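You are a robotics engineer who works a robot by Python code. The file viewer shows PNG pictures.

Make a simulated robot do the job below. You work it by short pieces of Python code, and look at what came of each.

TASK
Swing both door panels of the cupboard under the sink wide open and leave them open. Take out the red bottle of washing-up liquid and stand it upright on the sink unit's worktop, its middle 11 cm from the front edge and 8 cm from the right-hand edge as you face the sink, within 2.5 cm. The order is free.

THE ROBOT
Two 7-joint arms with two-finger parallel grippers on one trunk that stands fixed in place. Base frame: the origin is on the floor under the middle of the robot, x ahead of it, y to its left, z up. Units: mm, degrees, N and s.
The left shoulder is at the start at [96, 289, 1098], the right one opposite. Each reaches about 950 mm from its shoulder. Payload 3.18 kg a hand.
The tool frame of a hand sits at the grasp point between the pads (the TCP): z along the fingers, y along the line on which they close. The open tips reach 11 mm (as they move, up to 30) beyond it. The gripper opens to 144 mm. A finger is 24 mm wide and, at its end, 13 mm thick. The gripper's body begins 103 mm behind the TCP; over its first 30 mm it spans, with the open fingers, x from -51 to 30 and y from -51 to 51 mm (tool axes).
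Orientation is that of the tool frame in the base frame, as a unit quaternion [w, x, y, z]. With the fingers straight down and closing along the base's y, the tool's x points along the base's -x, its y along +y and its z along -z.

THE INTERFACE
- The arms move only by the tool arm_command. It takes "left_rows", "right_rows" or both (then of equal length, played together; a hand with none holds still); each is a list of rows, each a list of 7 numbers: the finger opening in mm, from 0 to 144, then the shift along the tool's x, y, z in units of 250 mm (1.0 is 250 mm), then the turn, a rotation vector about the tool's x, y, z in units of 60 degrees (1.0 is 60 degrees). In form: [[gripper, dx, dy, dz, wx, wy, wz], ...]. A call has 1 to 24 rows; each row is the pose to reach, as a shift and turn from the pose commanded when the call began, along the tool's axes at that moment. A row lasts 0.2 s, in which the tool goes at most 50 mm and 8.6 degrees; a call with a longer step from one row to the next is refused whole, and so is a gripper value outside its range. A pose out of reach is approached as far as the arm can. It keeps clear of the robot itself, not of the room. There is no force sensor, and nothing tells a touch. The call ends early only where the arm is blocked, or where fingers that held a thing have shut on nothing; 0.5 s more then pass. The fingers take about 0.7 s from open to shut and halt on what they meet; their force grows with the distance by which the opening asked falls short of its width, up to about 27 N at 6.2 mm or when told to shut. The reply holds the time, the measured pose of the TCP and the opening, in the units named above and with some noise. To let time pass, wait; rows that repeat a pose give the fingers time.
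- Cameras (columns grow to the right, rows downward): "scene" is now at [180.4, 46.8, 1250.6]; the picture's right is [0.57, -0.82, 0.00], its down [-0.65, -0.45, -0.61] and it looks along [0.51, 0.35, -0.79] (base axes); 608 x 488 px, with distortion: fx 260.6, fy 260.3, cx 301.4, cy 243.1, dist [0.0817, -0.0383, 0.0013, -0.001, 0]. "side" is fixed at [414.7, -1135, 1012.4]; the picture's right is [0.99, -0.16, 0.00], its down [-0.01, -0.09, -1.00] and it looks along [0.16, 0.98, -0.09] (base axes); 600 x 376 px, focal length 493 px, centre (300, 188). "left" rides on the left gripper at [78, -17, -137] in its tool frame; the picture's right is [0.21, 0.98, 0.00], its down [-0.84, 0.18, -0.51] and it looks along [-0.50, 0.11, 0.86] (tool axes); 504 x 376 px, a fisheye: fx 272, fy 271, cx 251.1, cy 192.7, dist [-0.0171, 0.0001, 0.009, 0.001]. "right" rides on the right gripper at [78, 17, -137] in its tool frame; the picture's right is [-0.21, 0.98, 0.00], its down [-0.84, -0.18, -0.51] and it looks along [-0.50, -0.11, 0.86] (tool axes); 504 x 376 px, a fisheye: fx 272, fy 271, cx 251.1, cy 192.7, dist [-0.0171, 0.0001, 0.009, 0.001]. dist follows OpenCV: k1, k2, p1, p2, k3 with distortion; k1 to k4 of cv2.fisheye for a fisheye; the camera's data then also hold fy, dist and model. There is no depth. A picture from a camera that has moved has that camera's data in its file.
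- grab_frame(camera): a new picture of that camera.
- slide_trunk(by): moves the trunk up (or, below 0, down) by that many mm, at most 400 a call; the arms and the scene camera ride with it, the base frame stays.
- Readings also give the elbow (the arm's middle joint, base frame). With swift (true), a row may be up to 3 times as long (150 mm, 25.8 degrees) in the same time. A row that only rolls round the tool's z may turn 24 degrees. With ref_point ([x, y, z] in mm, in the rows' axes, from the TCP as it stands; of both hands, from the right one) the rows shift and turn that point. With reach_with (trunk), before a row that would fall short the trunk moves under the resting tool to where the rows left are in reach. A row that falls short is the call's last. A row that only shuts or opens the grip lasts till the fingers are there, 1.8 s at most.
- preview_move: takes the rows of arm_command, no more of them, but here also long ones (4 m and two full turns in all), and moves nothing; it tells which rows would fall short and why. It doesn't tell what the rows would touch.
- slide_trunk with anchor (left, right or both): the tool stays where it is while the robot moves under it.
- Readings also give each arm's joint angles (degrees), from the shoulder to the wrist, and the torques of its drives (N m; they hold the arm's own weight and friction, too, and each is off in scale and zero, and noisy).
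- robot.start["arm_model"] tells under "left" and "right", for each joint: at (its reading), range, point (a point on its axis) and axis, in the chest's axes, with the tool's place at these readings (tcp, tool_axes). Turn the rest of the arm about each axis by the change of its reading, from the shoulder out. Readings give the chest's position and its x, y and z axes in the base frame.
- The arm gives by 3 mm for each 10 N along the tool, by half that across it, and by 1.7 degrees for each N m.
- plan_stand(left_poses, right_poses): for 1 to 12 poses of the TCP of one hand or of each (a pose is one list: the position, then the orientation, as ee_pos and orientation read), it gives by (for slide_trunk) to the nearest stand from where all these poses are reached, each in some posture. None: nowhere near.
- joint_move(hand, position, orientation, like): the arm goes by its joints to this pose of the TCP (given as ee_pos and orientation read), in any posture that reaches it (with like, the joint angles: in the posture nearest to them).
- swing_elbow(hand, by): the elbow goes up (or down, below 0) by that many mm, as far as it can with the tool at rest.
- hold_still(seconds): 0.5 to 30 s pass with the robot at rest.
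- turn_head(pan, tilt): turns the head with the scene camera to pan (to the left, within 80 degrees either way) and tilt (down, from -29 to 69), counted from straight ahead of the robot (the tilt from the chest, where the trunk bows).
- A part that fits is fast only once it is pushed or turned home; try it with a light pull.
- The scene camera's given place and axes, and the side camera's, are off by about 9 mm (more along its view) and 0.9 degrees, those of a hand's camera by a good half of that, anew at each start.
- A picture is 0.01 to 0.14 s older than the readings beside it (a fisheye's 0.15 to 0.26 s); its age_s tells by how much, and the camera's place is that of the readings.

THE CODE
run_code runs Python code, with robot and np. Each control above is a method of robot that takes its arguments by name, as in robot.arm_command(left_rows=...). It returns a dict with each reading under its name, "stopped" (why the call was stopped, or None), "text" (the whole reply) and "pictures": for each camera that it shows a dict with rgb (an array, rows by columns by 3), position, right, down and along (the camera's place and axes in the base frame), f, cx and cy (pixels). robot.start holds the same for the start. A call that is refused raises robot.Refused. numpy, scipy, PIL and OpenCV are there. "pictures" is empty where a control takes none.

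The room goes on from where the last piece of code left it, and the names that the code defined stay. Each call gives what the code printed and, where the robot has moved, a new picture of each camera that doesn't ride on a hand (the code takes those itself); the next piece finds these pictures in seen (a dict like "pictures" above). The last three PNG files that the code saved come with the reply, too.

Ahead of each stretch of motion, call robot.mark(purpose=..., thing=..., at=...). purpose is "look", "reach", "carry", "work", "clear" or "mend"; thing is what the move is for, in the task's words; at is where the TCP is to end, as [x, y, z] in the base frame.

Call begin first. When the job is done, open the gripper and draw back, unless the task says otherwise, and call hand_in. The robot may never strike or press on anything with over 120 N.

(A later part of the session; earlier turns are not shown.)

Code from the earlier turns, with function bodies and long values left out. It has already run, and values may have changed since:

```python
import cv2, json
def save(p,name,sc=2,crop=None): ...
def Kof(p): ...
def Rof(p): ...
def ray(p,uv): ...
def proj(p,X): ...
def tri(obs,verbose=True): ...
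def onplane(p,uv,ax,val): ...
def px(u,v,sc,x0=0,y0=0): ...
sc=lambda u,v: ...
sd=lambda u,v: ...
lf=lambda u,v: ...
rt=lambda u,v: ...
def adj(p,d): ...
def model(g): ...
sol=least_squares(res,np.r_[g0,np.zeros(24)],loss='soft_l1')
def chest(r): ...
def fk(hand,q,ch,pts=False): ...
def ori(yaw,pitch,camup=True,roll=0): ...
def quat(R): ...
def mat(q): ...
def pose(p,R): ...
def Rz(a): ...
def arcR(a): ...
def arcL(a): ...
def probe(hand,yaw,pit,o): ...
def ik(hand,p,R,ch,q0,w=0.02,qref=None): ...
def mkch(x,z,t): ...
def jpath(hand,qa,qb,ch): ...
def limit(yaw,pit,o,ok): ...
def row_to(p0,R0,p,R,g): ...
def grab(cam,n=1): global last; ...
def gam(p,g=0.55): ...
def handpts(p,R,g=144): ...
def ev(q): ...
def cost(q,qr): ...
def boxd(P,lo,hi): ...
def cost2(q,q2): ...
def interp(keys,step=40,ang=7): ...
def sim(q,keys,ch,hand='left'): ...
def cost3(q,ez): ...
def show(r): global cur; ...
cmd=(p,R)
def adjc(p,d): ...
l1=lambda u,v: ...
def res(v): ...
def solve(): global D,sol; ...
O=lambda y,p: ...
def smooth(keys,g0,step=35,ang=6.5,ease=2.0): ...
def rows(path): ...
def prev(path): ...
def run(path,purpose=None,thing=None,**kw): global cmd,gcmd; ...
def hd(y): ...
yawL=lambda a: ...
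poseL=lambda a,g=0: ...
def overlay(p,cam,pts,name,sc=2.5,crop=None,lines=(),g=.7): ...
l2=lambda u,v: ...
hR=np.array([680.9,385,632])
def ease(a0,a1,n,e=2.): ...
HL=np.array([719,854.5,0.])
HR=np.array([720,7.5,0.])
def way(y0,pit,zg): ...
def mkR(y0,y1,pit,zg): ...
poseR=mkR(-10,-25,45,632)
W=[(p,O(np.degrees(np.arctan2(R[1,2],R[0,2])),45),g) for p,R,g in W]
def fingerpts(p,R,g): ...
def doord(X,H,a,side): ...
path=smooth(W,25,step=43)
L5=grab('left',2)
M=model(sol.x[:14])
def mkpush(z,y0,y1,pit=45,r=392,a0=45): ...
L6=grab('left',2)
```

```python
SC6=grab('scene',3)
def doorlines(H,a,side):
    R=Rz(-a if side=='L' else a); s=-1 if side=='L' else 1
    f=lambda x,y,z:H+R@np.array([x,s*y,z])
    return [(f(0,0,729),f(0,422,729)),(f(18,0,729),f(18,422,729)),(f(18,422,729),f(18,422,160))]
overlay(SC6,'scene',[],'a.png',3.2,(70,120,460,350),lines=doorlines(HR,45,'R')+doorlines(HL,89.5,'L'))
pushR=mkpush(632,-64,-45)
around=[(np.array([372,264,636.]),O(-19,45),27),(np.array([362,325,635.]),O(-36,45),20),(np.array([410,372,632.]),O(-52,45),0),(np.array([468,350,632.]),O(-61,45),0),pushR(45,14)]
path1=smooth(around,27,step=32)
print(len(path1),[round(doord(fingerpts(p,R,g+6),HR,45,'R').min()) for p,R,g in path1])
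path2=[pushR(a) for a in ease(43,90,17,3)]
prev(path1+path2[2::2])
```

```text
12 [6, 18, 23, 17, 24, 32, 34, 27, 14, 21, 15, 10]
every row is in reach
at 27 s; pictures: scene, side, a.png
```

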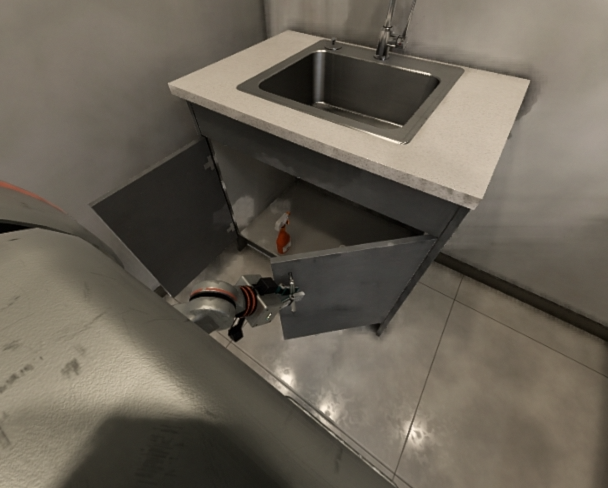

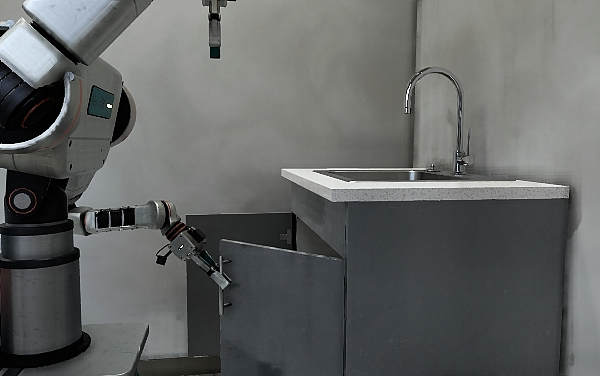

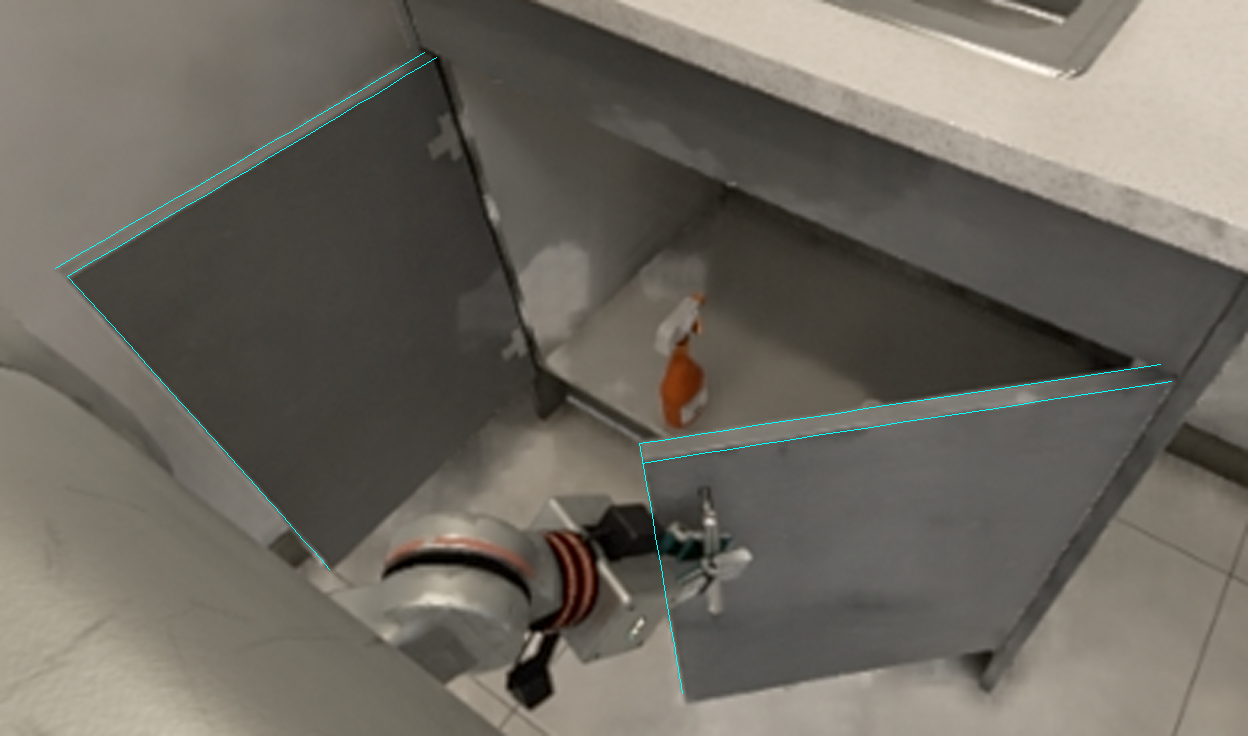

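```python
run([(cmd[0],cmd[1],25)],'clear','handle of the right door panel')
around=[(np.array([372,264,636.]),O(-19,45),25),(np.array([360,325,635.]),O(-36,45),18),(np.array([410,376,632.]),O(-52,45),0),(np.array([470,353,632.]),O(-61,45),0),pushR(45,14)]
path1=[(p,R,(25 if g>20 else 0)) for p,R,g in smooth(around,25,step=32)]
ok=run(path1,'reach','inner face of the right door panel')
L7=grab('left',2)
if ok: run(path2,'work','right door panel')
L8=grab('left',2); SC8=grab('scene',3)
overlay(L7,'left',[],'a.png')
overlay(L8,'left',[],'b.png')
overlay(SC8,'scene',[],'c.png',3.2,(70,120,480,420),lines=doorlines(HR,90,'R')+doorlines(HL,89.5,'L'))
```

```text
stopped: None | t 27.8 | pos [425.9, 245.6, 632.0] | grip 24.6
 yaw -17.7 pitch 44.8 ytilt 0.0 q [-19.4, 23.4, -10.4, 134.4, 24.8, -61.3, 24.0] elbow [-58.4, 430.8, 799.0]
 tau [0.41, 4.28, 2.64, 9.01, -0.03, 0.88, -0.08] chest [75.5, -1.0, 1101.1]
 rows 1 err [ 1.9 -1.3  0. ]
stopped: None | t 31.4 | pos [480.6, 324.9, 633.0] | grip 0.0
 yaw -63.6 pitch 44.9 ytilt 0.2 q [5.0, 60.0, -18.5, 107.8, 104.5, -52.8, -44.5] elbow [102.9, 598.5, 903.3]
 tau [7.53, 13.59, 8.69, 5.61, 0.47, 0.7, -0.01] chest [75.8, -1.1, 1100.7]
 rows 12 err [-0.3  2.1  1. ]
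stopped: None | t 35.4 | pos [326.4, 53.9, 632.2] | grip 0.0
 yaw -45.1 pitch 45.1 ytilt 0.1 q [-20.7, 14.9, -31.5, 135.3, 21.9, -65.1, 3.1] elbow [-77.7, 367.5, 783.2]
 tau [-1.62, -0.41, -0.86, 9.59, 0.33, 0.9, -0.08] chest [76.2, -1.0, 1100.3]
 rows 17 err [-1.6 -1.5  0.2]
at 35 s; pictures: scene, side, a.png, b.png, c.png
```

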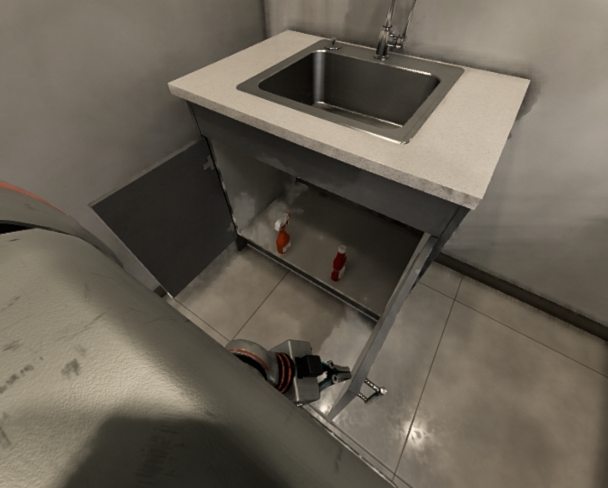

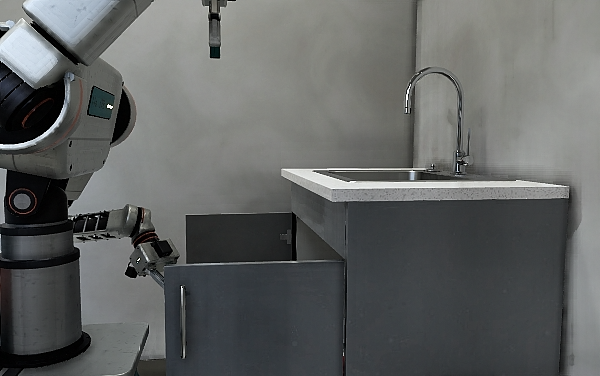

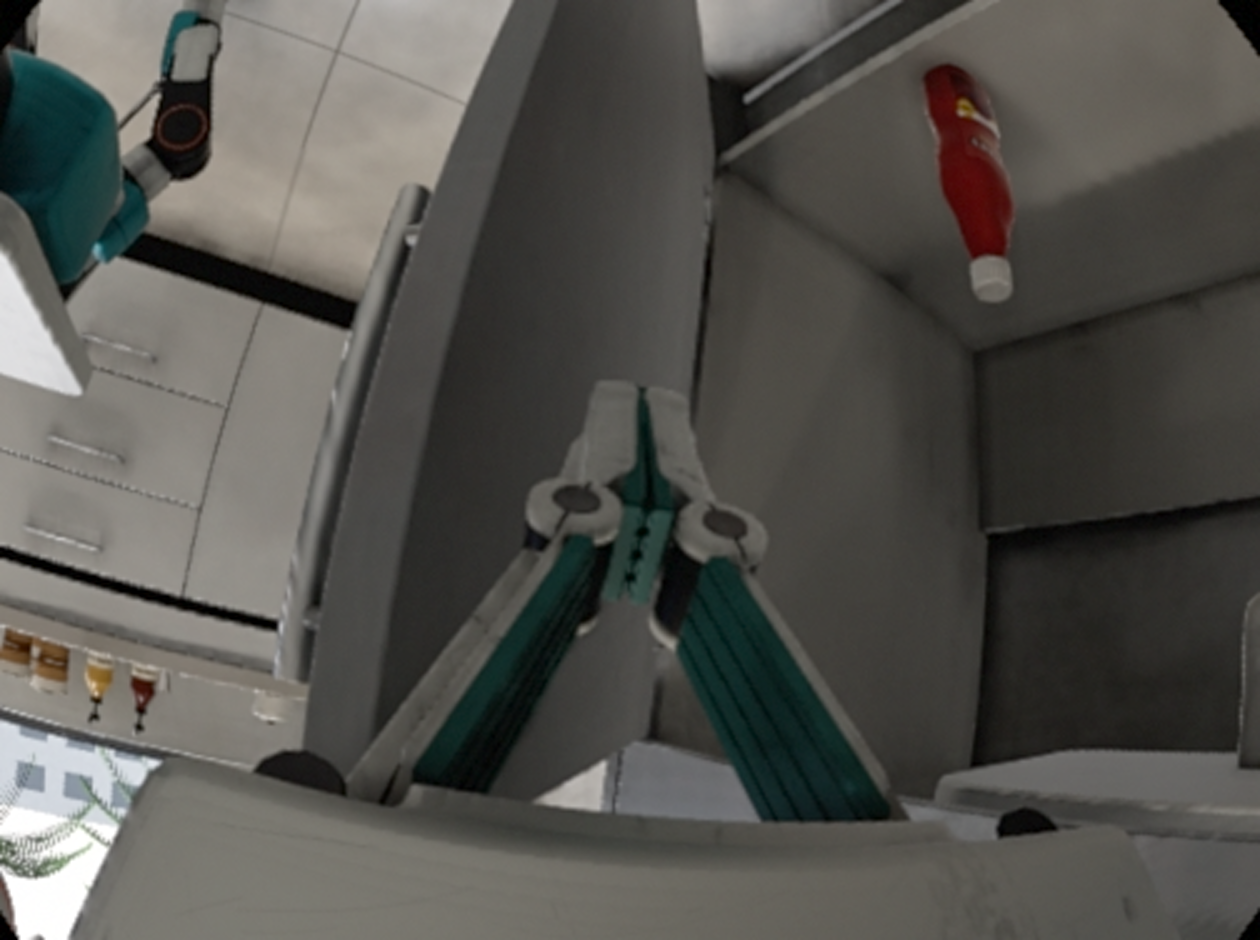

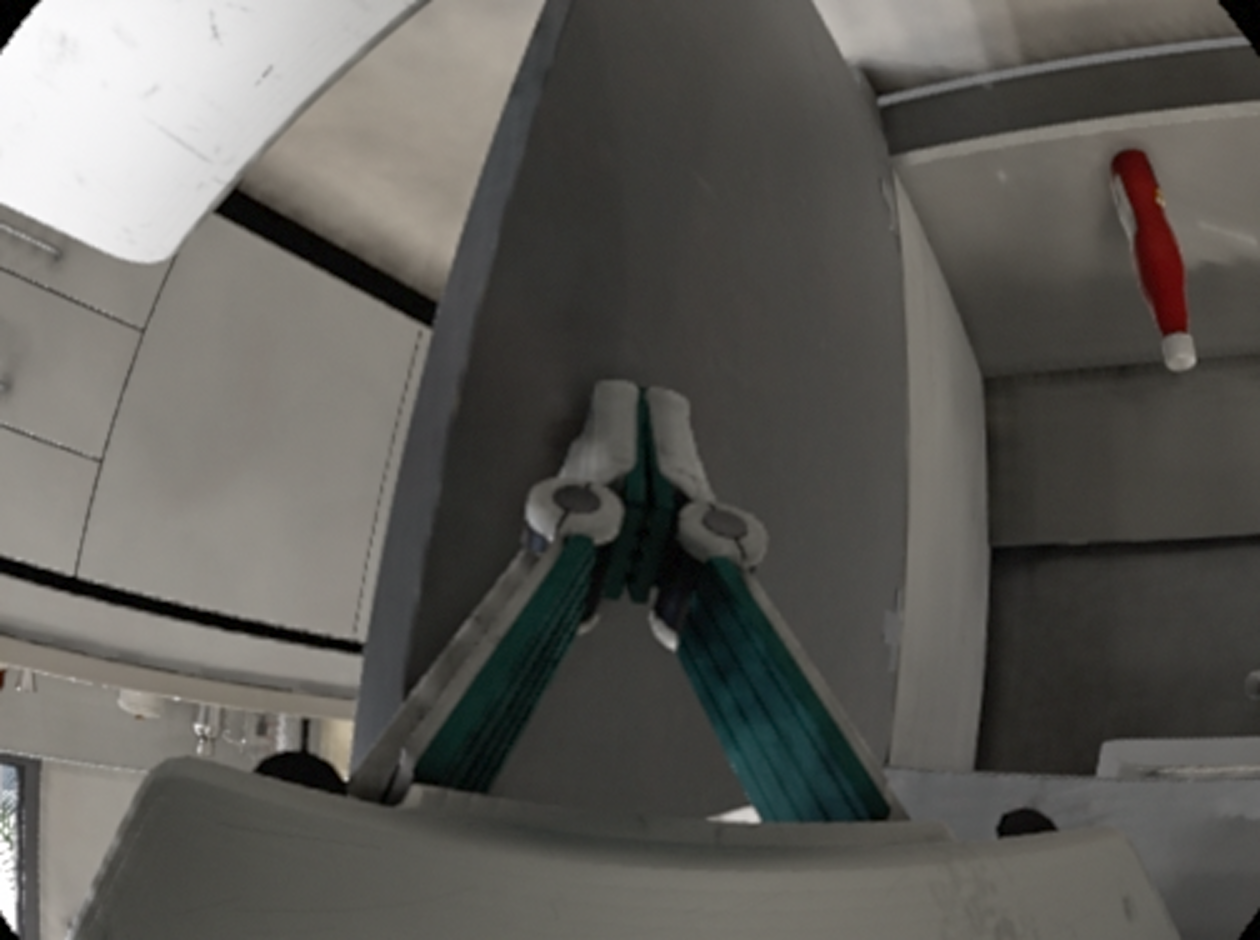

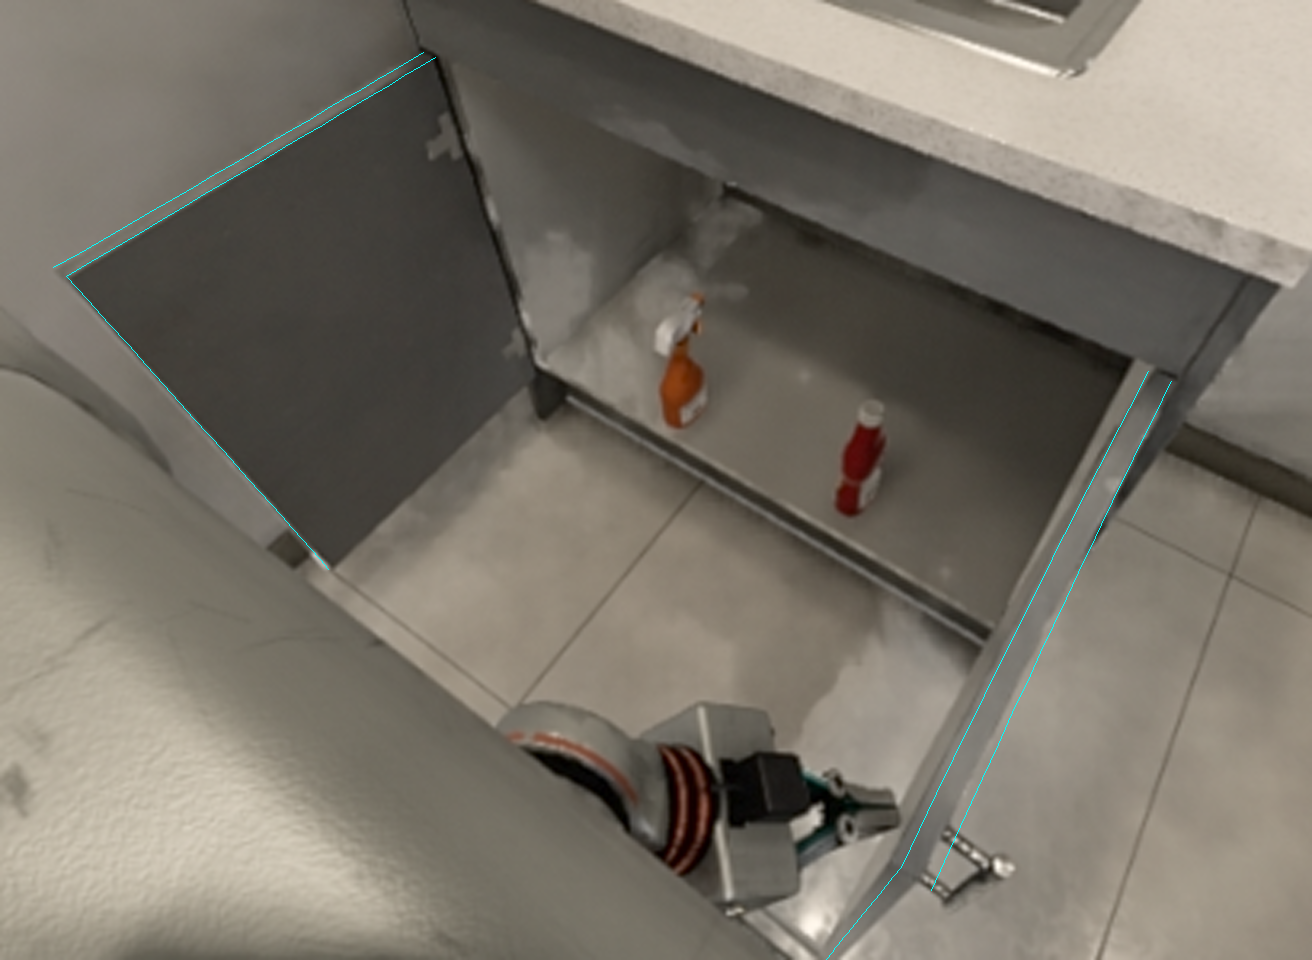

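```python
c7,c8,cs=adjc(L7,D['left']),adjc(L8,D['left']),adjc(SC8,D['scene'])
print('cap',tri([(c7,px(992,290,2.5)),(c8,px(1181,361,2.5)),(cs,px(871,410,3.2,70,120))]))
c6=adjc(L6,D['left'])
print('floor R',tri([(c7,px(722,162,2.5)),(c8,px(892,163,2.5))]))
print('floor L',tri([(c6,px(1252,200,2.5)),(cs,px(540,364,3.2,70,120)),(adjc(L5,D['left']),px(1243,36,2.5))]))
print('base front',tri([(c7,px(940,66,2.5)),(c8,px(1128,151,2.5)),(cs,px(847,515,3.2,70,120))]))
print('spray',tri([(c6,px(1060,388,2.5)),(cs,px(699,299,3.2,70,120)),(adjc(L5,D['left']),px(985,224,2.5))]))
save(gam(L7,.6),'a.png',9,(350,15,430,130))
save(gam(L8,.6),'b.png',9,(420,45,500,160))
save(gam(SC8,.6),'c.png',16,(315,235,365,290))
```

```text
cap (array([801.6, 272.5, 394.7]), array([1.2, 2.7, 2.9]))
floor R (array([744. ,  13.2, 158. ]), array([0.8, 0.8]))
floor L (array([741. , 847.2, 159.8]), array([1. , 1.7, 0.9]))
base front (array([781. , 271.8, 159.6]), array([0.9, 1.4, 0.6]))
spray (array([842.6, 578. , 389.3]), array([1.3, 1.1, 1.9]))
at 35 s; pictures: a.png, b.png, c.png
```

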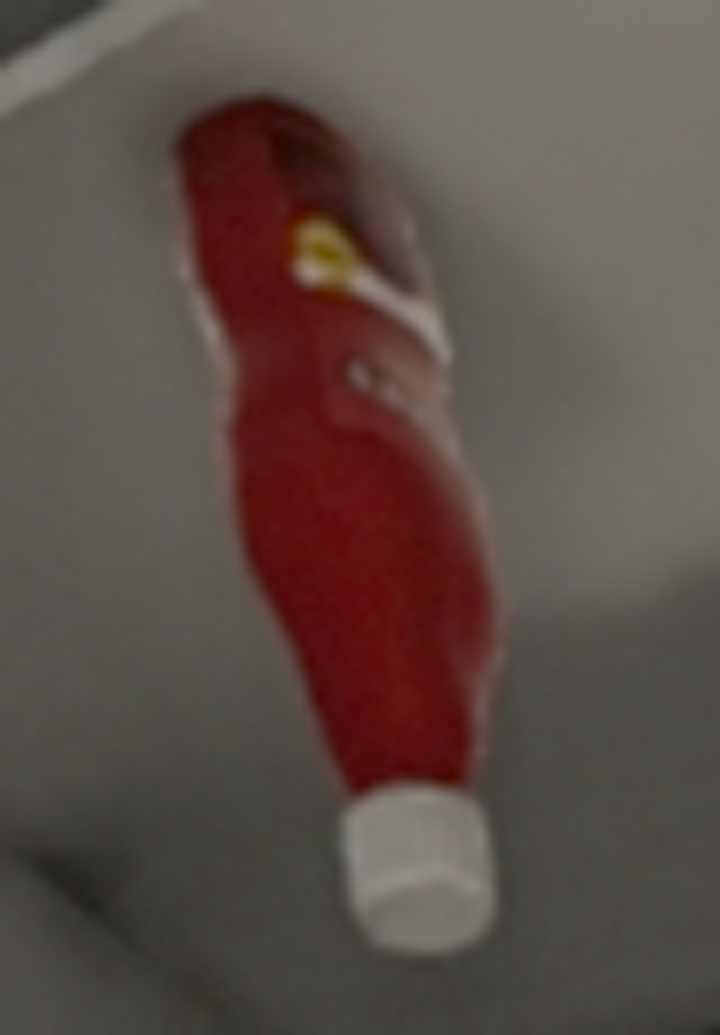

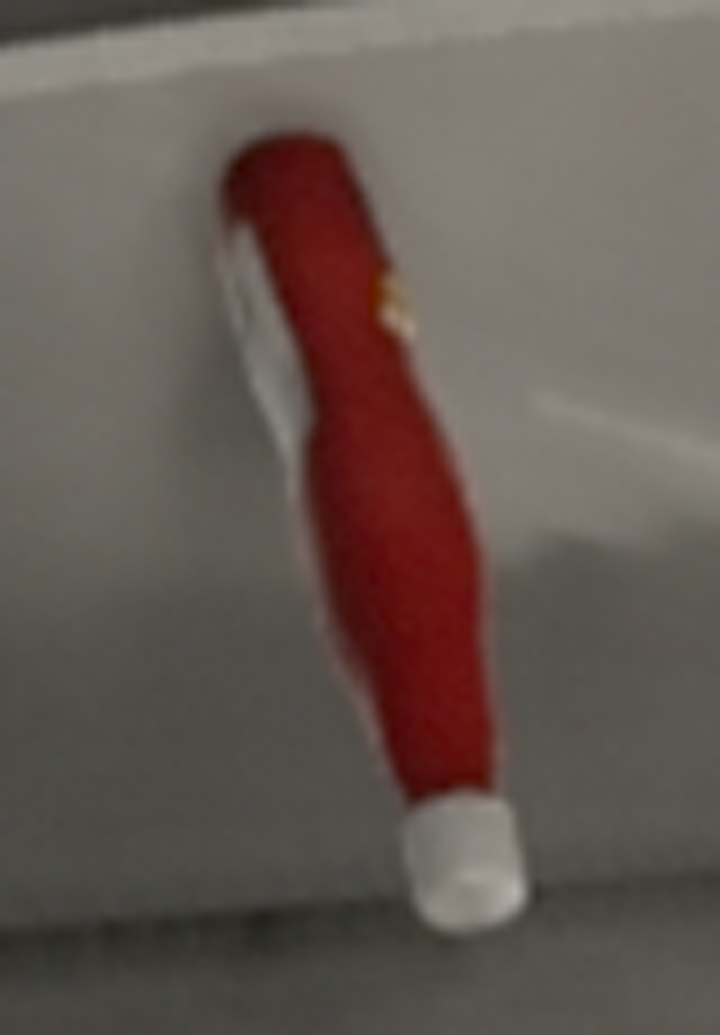

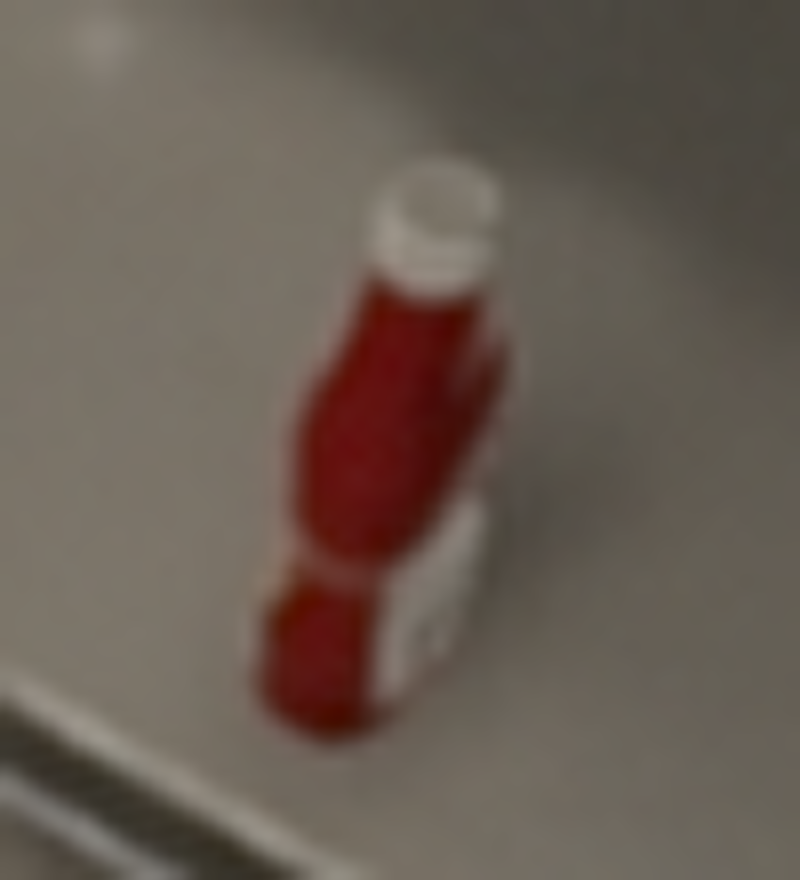

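```python
print('cap',tri([(c7,px(422,912,9,350,15)),(c8,px(470,897,9,420,45)),(cs,px(440,200,16,315,235))]))
path=smooth([(np.array([375,125,630.]),O(-34,45),0),(np.array([500,235,590.]),O(-12,44),50),(np.array([640,270,535.]),O(2,43),96)],0,step=42)
print(len(path),[round(doord(fingerpts(p,R,g),HR,89.5,'R').min()) for p,R,g in path])
t=robot.preview_move(left_rows=rows(path))['text'];print(t)
path=[(p,R,0 if g<15 else g) for p,R,g in path]
if 'every row' in t and run(path,'reach','red bottle of washing-up liquid'):
    L9=grab('left',2); SC9=grab('scene',3); R9=grab('right',2)
    robot.mark(purpose='reach',thing='red bottle of washing-up liquid',at=[640,270,385])
    r=robot.slide_trunk(by=-150); show(r); print(r['text'])
    L10=grab('left',3)
    overlay(L9,'left',[],'a.png'); overlay(L10,'left',[],'b.png')
```

```text
cap (array([804.1, 272.4, 394.3]), array([1.7, 3.3, 4.4]))
12 [8, 32, 67, 98, 124, 145, 160, 167, 172, 174, 172, 171]
every row is in reach
stopped: None | t 38.3 | pos [640.7, 272.6, 535.0] | grip 96.1
 yaw 1.9 pitch 43.1 ytilt -0.1 q [11.9, 0.2, -3.9, 91.9, 7.6, -51.8, 22.2] elbow [120.5, 288.7, 731.9]
 tau [10.55, -0.19, 0.31, 9.09, -0.21, 0.95, -0.06] chest [76.1, -1.1, 1100.3]
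 rows 12 err [0.7 2.6 0. ]
stopped: None | t 40.2 | pos [640.5, 270.0, 436.7] | grip 96.1
 yaw 2.0 pitch 43.0 ytilt 0.0 q [21.6, -0.4, -3.6, 102.9, 7.1, -52.4, 21.6] elbow [119.3, 280.0, 628.6]
 tau [6.63, 0.06, 0.1, 9.58, -0.22, 0.91, -0.03] chest [144.9, -0.4, 1003.7]
clock: 40.2
left_ee_pos: [640.5, 270.0, 436.7]
left_orientation: [0.399, -0.016, 0.917, 0.007]
left_gripper_width: 96.1
left_joint angles: [21.6, -0.4, -3.6, 102.9, 7.1, -52.4, 21.6]
left_joint torques: [6.63, 0.06, 0.1, 9.58, -0.22, 0.91, -0.03]
left_elbow: [119.3, 280.0, 628.6]
left hand out of reach, approached as far as the arm can: row 1 (row 1: the arm would meet the robot's body; short by 52.0 mm and 0.0 degrees)
right_ee_pos: [412.0, 71.9, 1141.4]
right_orientation: [0.003, 0.001, 1.0, 0.001]
right_gripper_width: 144.0
right_joint angles: [169.6, -3.0, -74.7, 75.1, -99.6, 140.1, -141.4]
right_joint torques: [14.3, 7.03, 7.14, -4.52, -0.21, 0.15, 0.07]
right_elbow: [402.7, -237.8, 1264.8]
trunk travel left (down, up): [-83.0, 286.0]
chest position: [144.9, -0.4, 1003.7]
chest axes: [[0.8404, 0.0, -0.5419], [0.0, 1.0, 0.0], [0.5419, 0.0, 0.8404]]
head pan, tilt: [34.5, 52.2]
at 40 s; pictures: scene, side, a.png, b.png
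```

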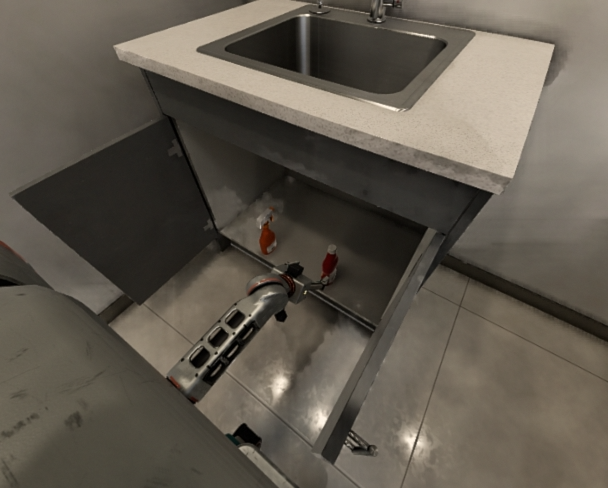

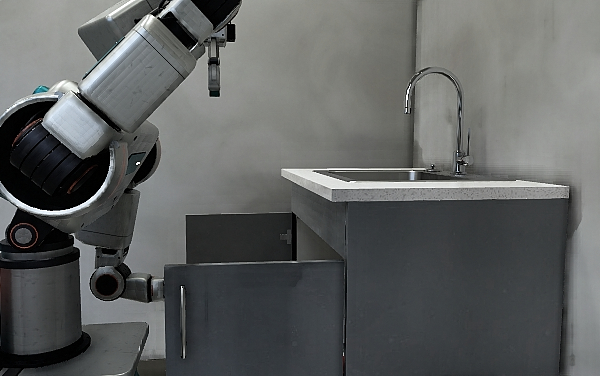

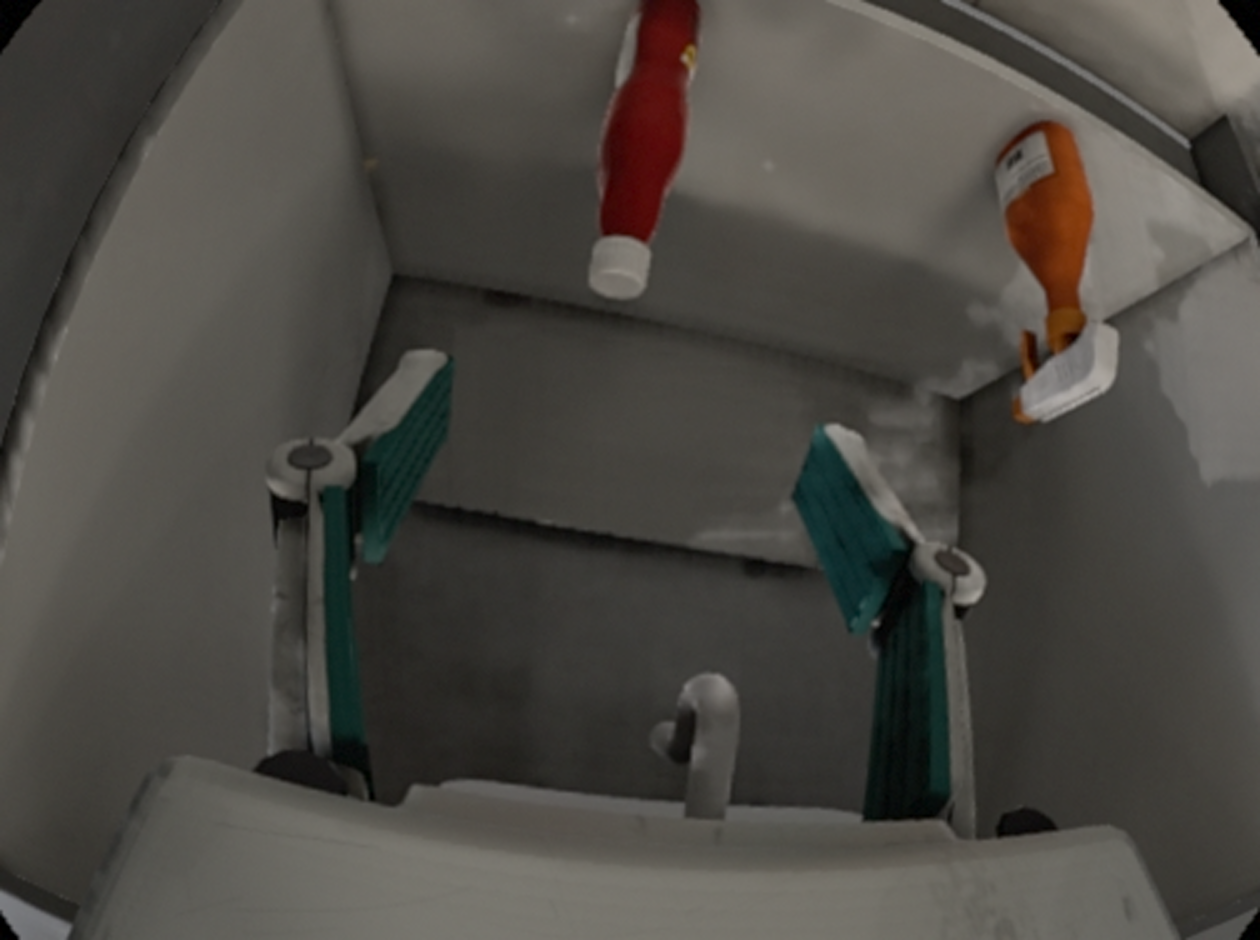

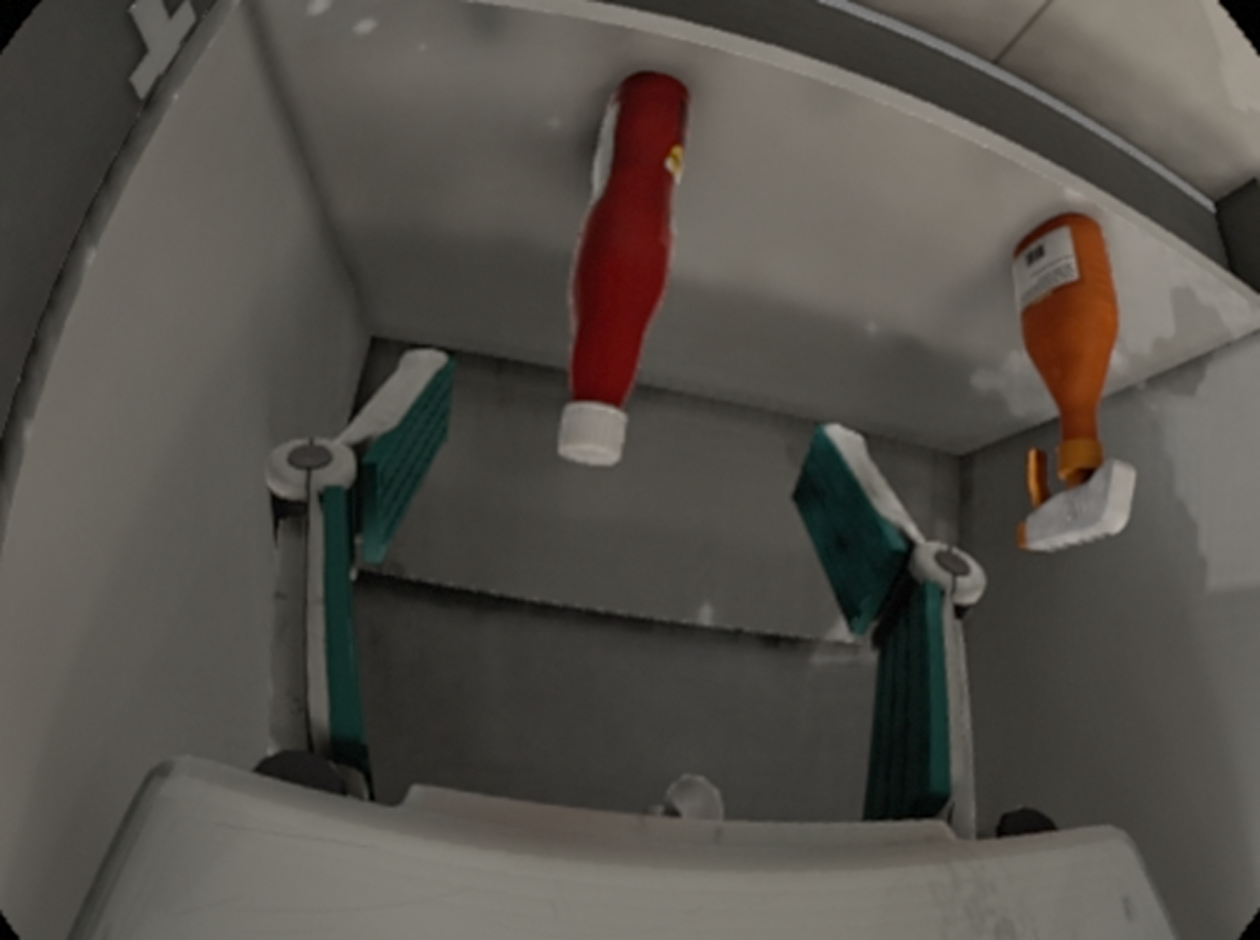

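```python
cmd=(np.array([640,270,436.7]),O(2,43))
c9,c10=adjc(L9,D['left']),adjc(L10,D['left']); SC10=grab('scene',3); cs10=adjc(SC10,D['scene'])
print('cap',tri([(c7,px(422,912,9,350,15)),(c8,px(470,897,9,420,45)),(c9,px(617,283,2.5)),(c10,px(590,455,2.5))]))
def contour(p,box):
    im=cv2.resize(np.asarray(p['rgb'],np.float32),None,fx=4,fy=4,interpolation=cv2.INTER_CUBIC)
    m=((im[...,0]-im[...,1])/(im[...,0]+im[...,1]+1)>0.2).astype(np.uint8); mm=np.zeros_like(m); b=np.array(box)*4
    mm[b[1]:b[3],b[0]:b[2]]=m[b[1]:b[3],b[0]:b[2]]
    c=max(cv2.findContours(mm,cv2.RETR_EXTERNAL,cv2.CHAIN_APPROX_NONE)[0],key=len)[:,0]
    return (c+.5)/4-.5
for nm,c,box in (('L7',c7,(350,15,430,130)),('L8',c8,(420,45,500,160)),('L9',c9,(220,0,300,130)),('L10',c10,(210,15,290,195))):
    C=contour(c,box); B=np.array([808,273,0.]); v=B-c['position']; v[2]=0; v/=np.linalg.norm(v); n=np.array([-v[1],v[0],0])
    X=[]
    for uv in C:
        o,d=ray(c,uv); Y=o+d*((B-o)@v)/(d@v); X.append([(Y-B)@n,Y[2]])
    X=np.array(X); print(nm,'az',round(np.degrees(np.arctan2(v[1],v[0])),1))
    print('  ',[(z,round(X[abs(X[:,1]-z)<2,0].min()),round(X[abs(X[:,1]-z)<2,0].max())) for z in range(170,365,15) if (abs(X[:,1]-z)<2).any()])
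print([onplane(c10,px(*uv,2.5),2,159) for uv in [(622,84),(655,72),(687,92)]])
for z in (300,315):
  for pit in (43,47): print(z,pit,end=' ');prev([(np.array([730,272,355.]),O(3,pit),96),(np.array([806,273,z]),O(3,pit),96)])
save(gam(L10,.55),'a.png',6,(205,15,295,195))
save(gam(grab('side',2),.7),'b.png',3,(0,0,330,376))
```

```text
cap (array([805.2, 272.1, 392.2]), array([2.5, 1.9, 2.6, 2.5]))
L7 az -23.5
   [(170, -34, 20), (185, -34, 20), (200, -33, 20), (215, -29, 14), (230, -29, 21), (245, -32, 15), (260, -34, 18), (275, -34, 22), (290, -34, 24), (305, -31, 25), (320, -27, 24), (335, -24, 20), (350, -22, 16)]
L8 az 12.0
   [(170, -16, 23), (185, -16, 23), (200, -15, 21), (215, -14, 19), (230, -14, 21), (245, -19, 22), (260, -24, 24), (275, -25, 24), (290, -26, 25), (305, -26, 23), (320, -24, 19), (335, -20, 18), (350, -18, 15)]
L9 az 4.4
   [(170, -17, 25), (185, -17, 26), (200, -15, 17), (215, -15, 22), (230, -16, 22), (245, -20, 24), (260, -23, 26), (275, -23, 27), (290, -22, 27), (305, -22, 25), (320, -19, 22), (335, -16, 19), (350, -16, 19)]
L10 az 4.7
   [(170, -19, 24), (185, -18, 25), (200, -16, 21), (215, -16, 22), (230, -17, 22), (245, -21, 23), (260, -24, 26), (275, -24, 26), (290, -24, 26), (305, -23, 24), (320, -19, 20), (335, -17, 18), (350, -18, 18)]
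[array([793., 253., 159.]), array([776.5, 270. , 159. ]), array([786.9, 292.2, 159. ])]
300 43 every row is in reach
300 47 every row is in reach
315 43 every row is in reach
315 47 every row is in reach
at 40 s; pictures: scene, side, a.png, b.png
```

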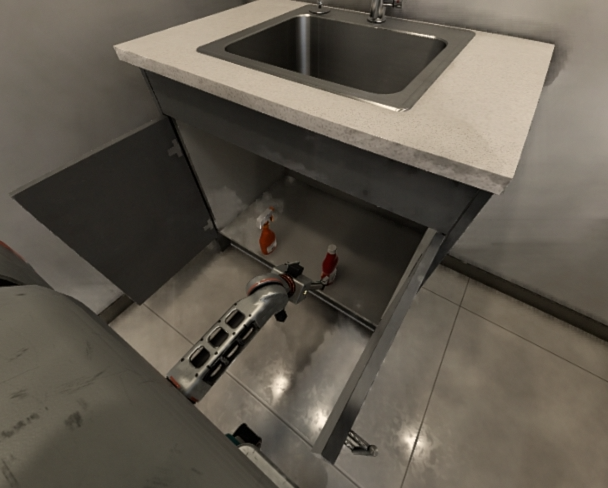

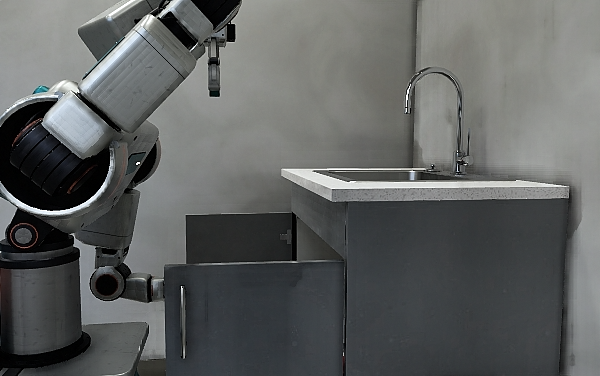

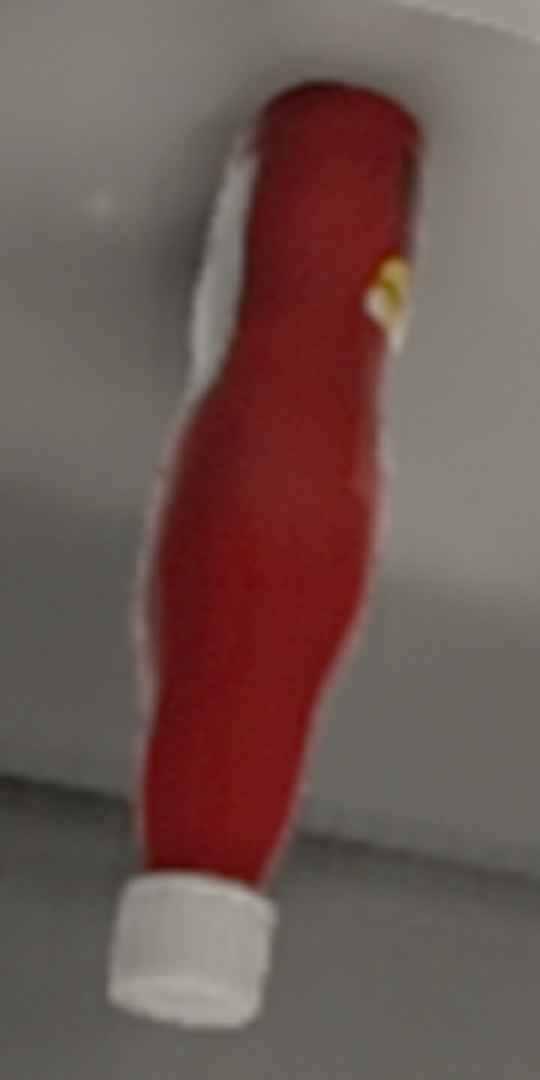

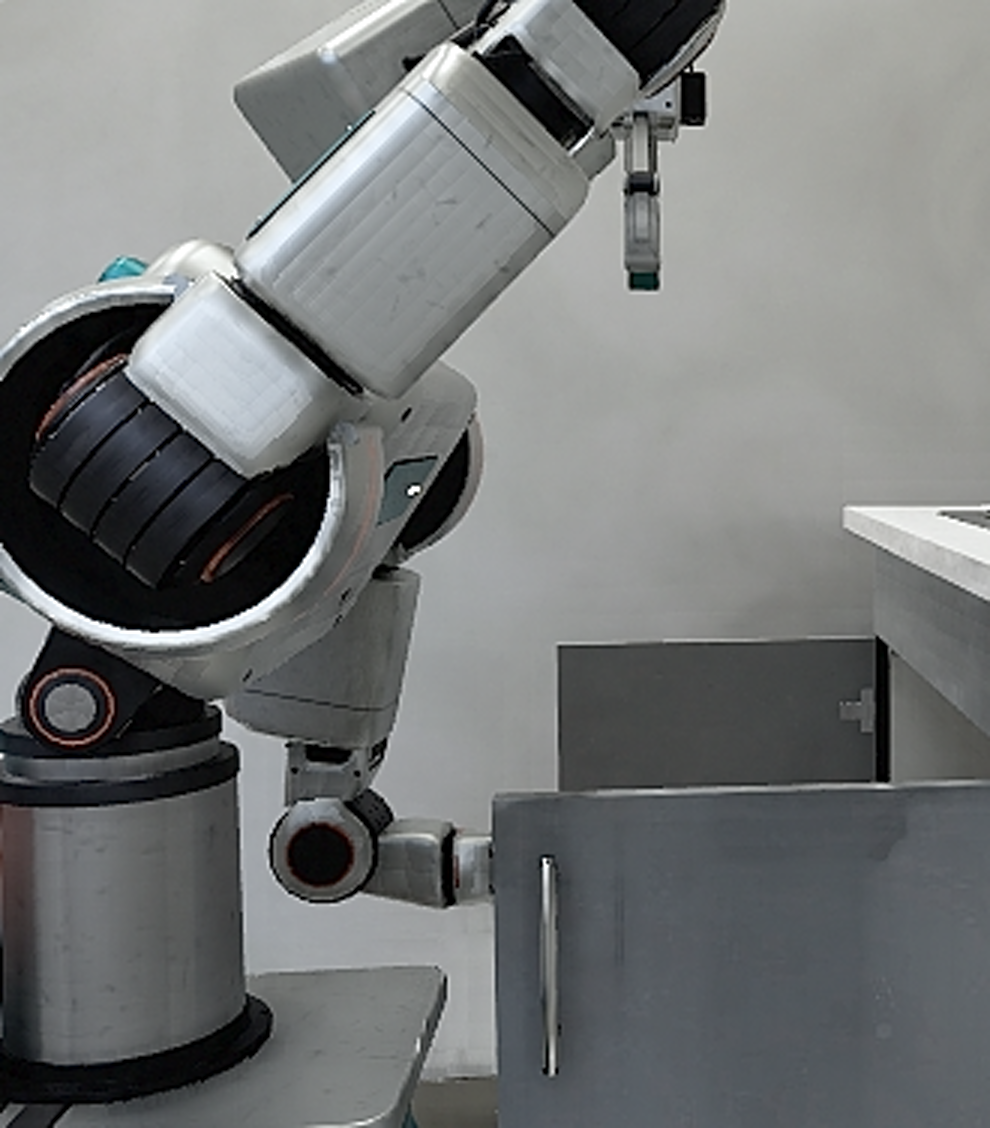

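```python
Rb=O(3,44); pg=np.array([805,274,299.])
path=smooth([(np.array([735,270.5,342.]),Rb,90),(pg,Rb,84)],96,step=30,ease=2.5)
t=robot.preview_move(left_rows=rows(path))['text'];print(t)
if 'every row' in t: run(path,'reach','red bottle of washing-up liquid')
L11=grab('left',3); SC11=grab('scene',3)
overlay(L11,'left',[cur['left_ee_pos']],'a.png',lines=[([808,274,159],[808,274,392])])
overlay(SC11,'scene',[cur['left_ee_pos']],'b.png',10,(280,220,370,310))
```

```text
every row is in reach
stopped: None | t 43.0 | pos [805.7, 272.6, 299.2] | grip 84.7
 yaw 3.0 pitch 43.9 ytilt 0.1 q [62.7, -2.5, 1.8, 24.8, -23.4, -11.0, 28.2] elbow [367.6, 274.3, 689.3]
 tau [18.41, -1.01, 0.16, 7.2, -0.13, 0.89, 0.0] chest [145.0, -0.5, 1003.4]
 rows 10 err [ 0.7 -1.4  0.2]
at 43 s; pictures: scene, side, a.png, b.png
```

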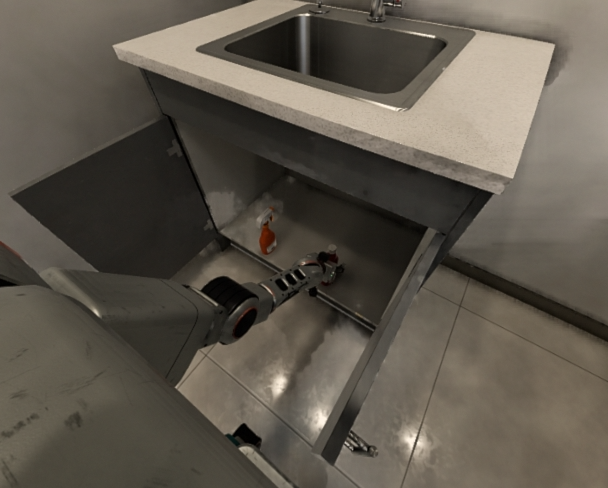

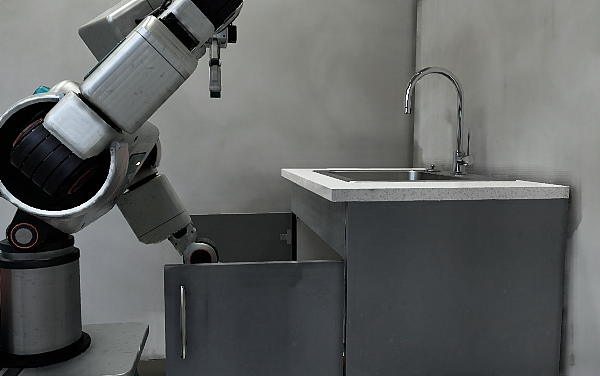

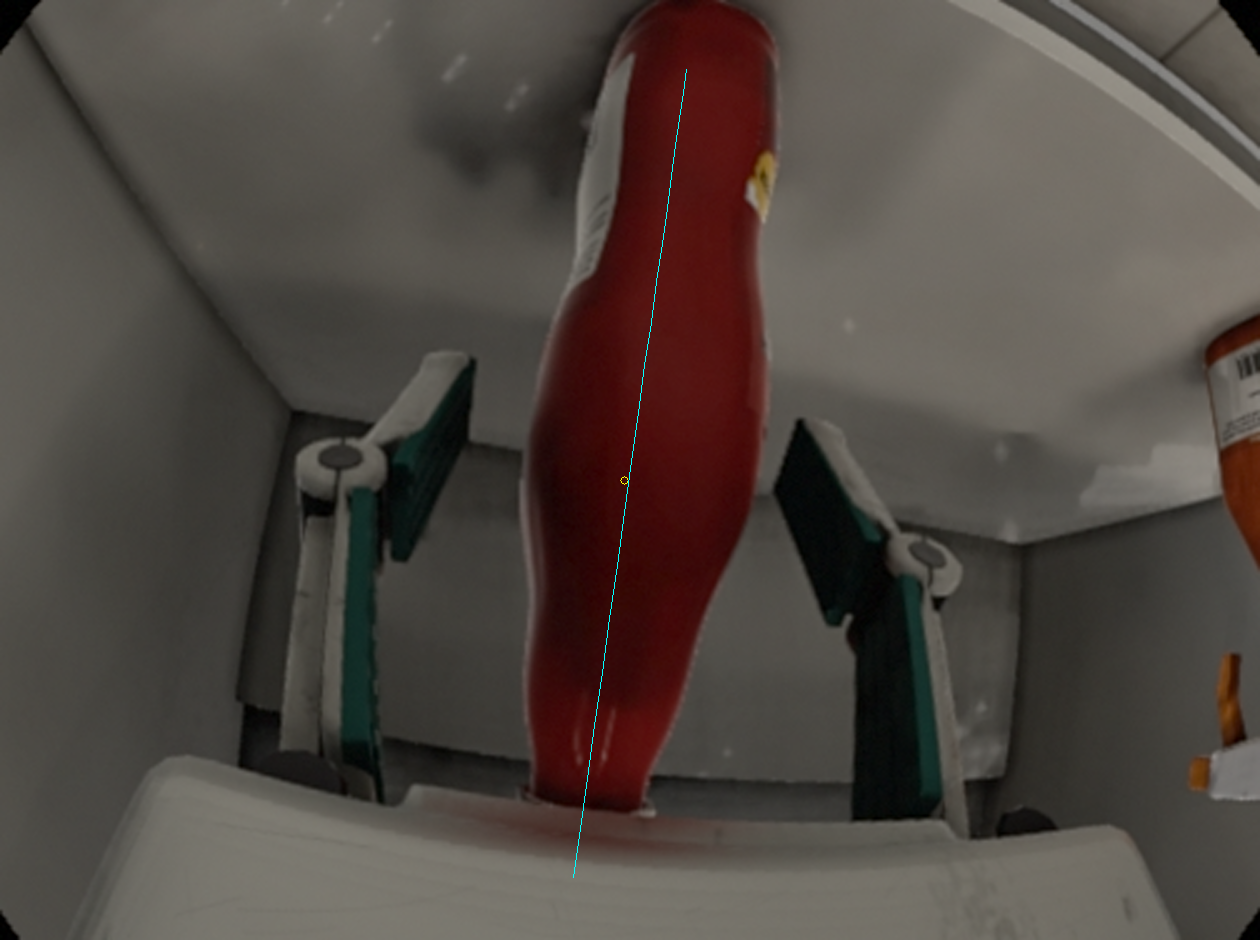

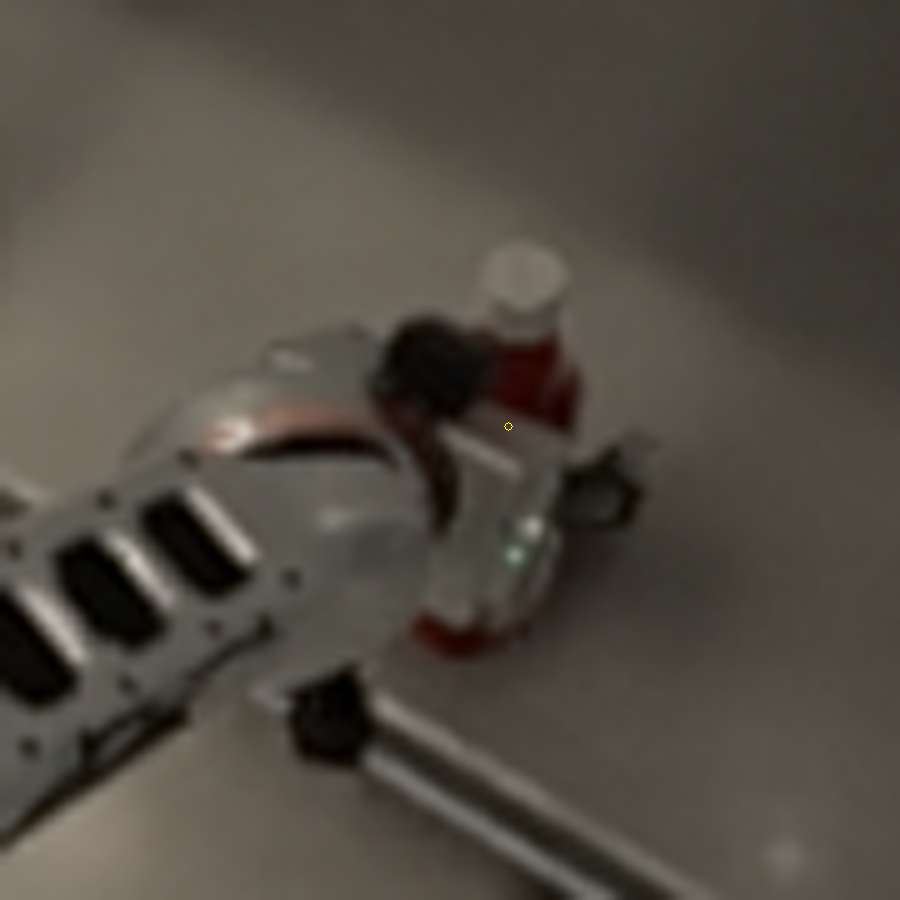

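```python
pg=np.array([805,276,299.])
run([(pg,Rb,62),(pg,Rb,0)],'reach','red bottle of washing-up liquid')
G0=cur; L12=grab('left',3)
if 42<cur['left_gripper_width']<56:
    path=smooth([(np.array([795,276,326.]),Rb,0),(np.array([705,274,385.]),Rb,0),(np.array([615,270,475.]),O(0,44),0),(np.array([592,268,560.]),O(-2,44),0)],0,step=36,ease=3)
    t=robot.preview_move(left_rows=rows(path))['text'];print(t)
    if 'every row' in t: run(path,'carry','red bottle of washing-up liquid')
L13=grab('left',3)
overlay(L12,'left',[],'a.png',2);overlay(L13,'left',[],'b.png',2)
```

```text
stopped: None | t 44.2 | pos [805.6, 275.5, 298.8] | grip 48.6
 yaw 3.1 pitch 43.8 ytilt 0.1 q [62.3, -2.1, 0.7, 25.7, -21.4, -11.4, 27.6] elbow [368.5, 276.7, 693.9]
 tau [17.74, -0.18, 0.5, 7.44, -0.12, 0.68, -0.05] chest [144.9, -0.4, 1003.4]
 rows 2 err [ 0.6 -0.5 -0.2]
every row is in reach
stopped: None | t 47.4 | pos [591.4, 268.8, 560.5] | grip 48.6
 yaw -2.1 pitch 43.8 ytilt 0.1 q [16.6, 1.5, -3.3, 128.8, 21.4, -78.5, 23.9] elbow [91.7, 295.4, 633.2]
 tau [7.01, -0.35, 0.45, 11.76, -0.16, 1.35, 0.01] chest [145.0, -0.3, 1003.7]
 rows 13 err [-0.6  0.8  0.5]
at 47 s; pictures: scene, side, a.png, b.png
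```

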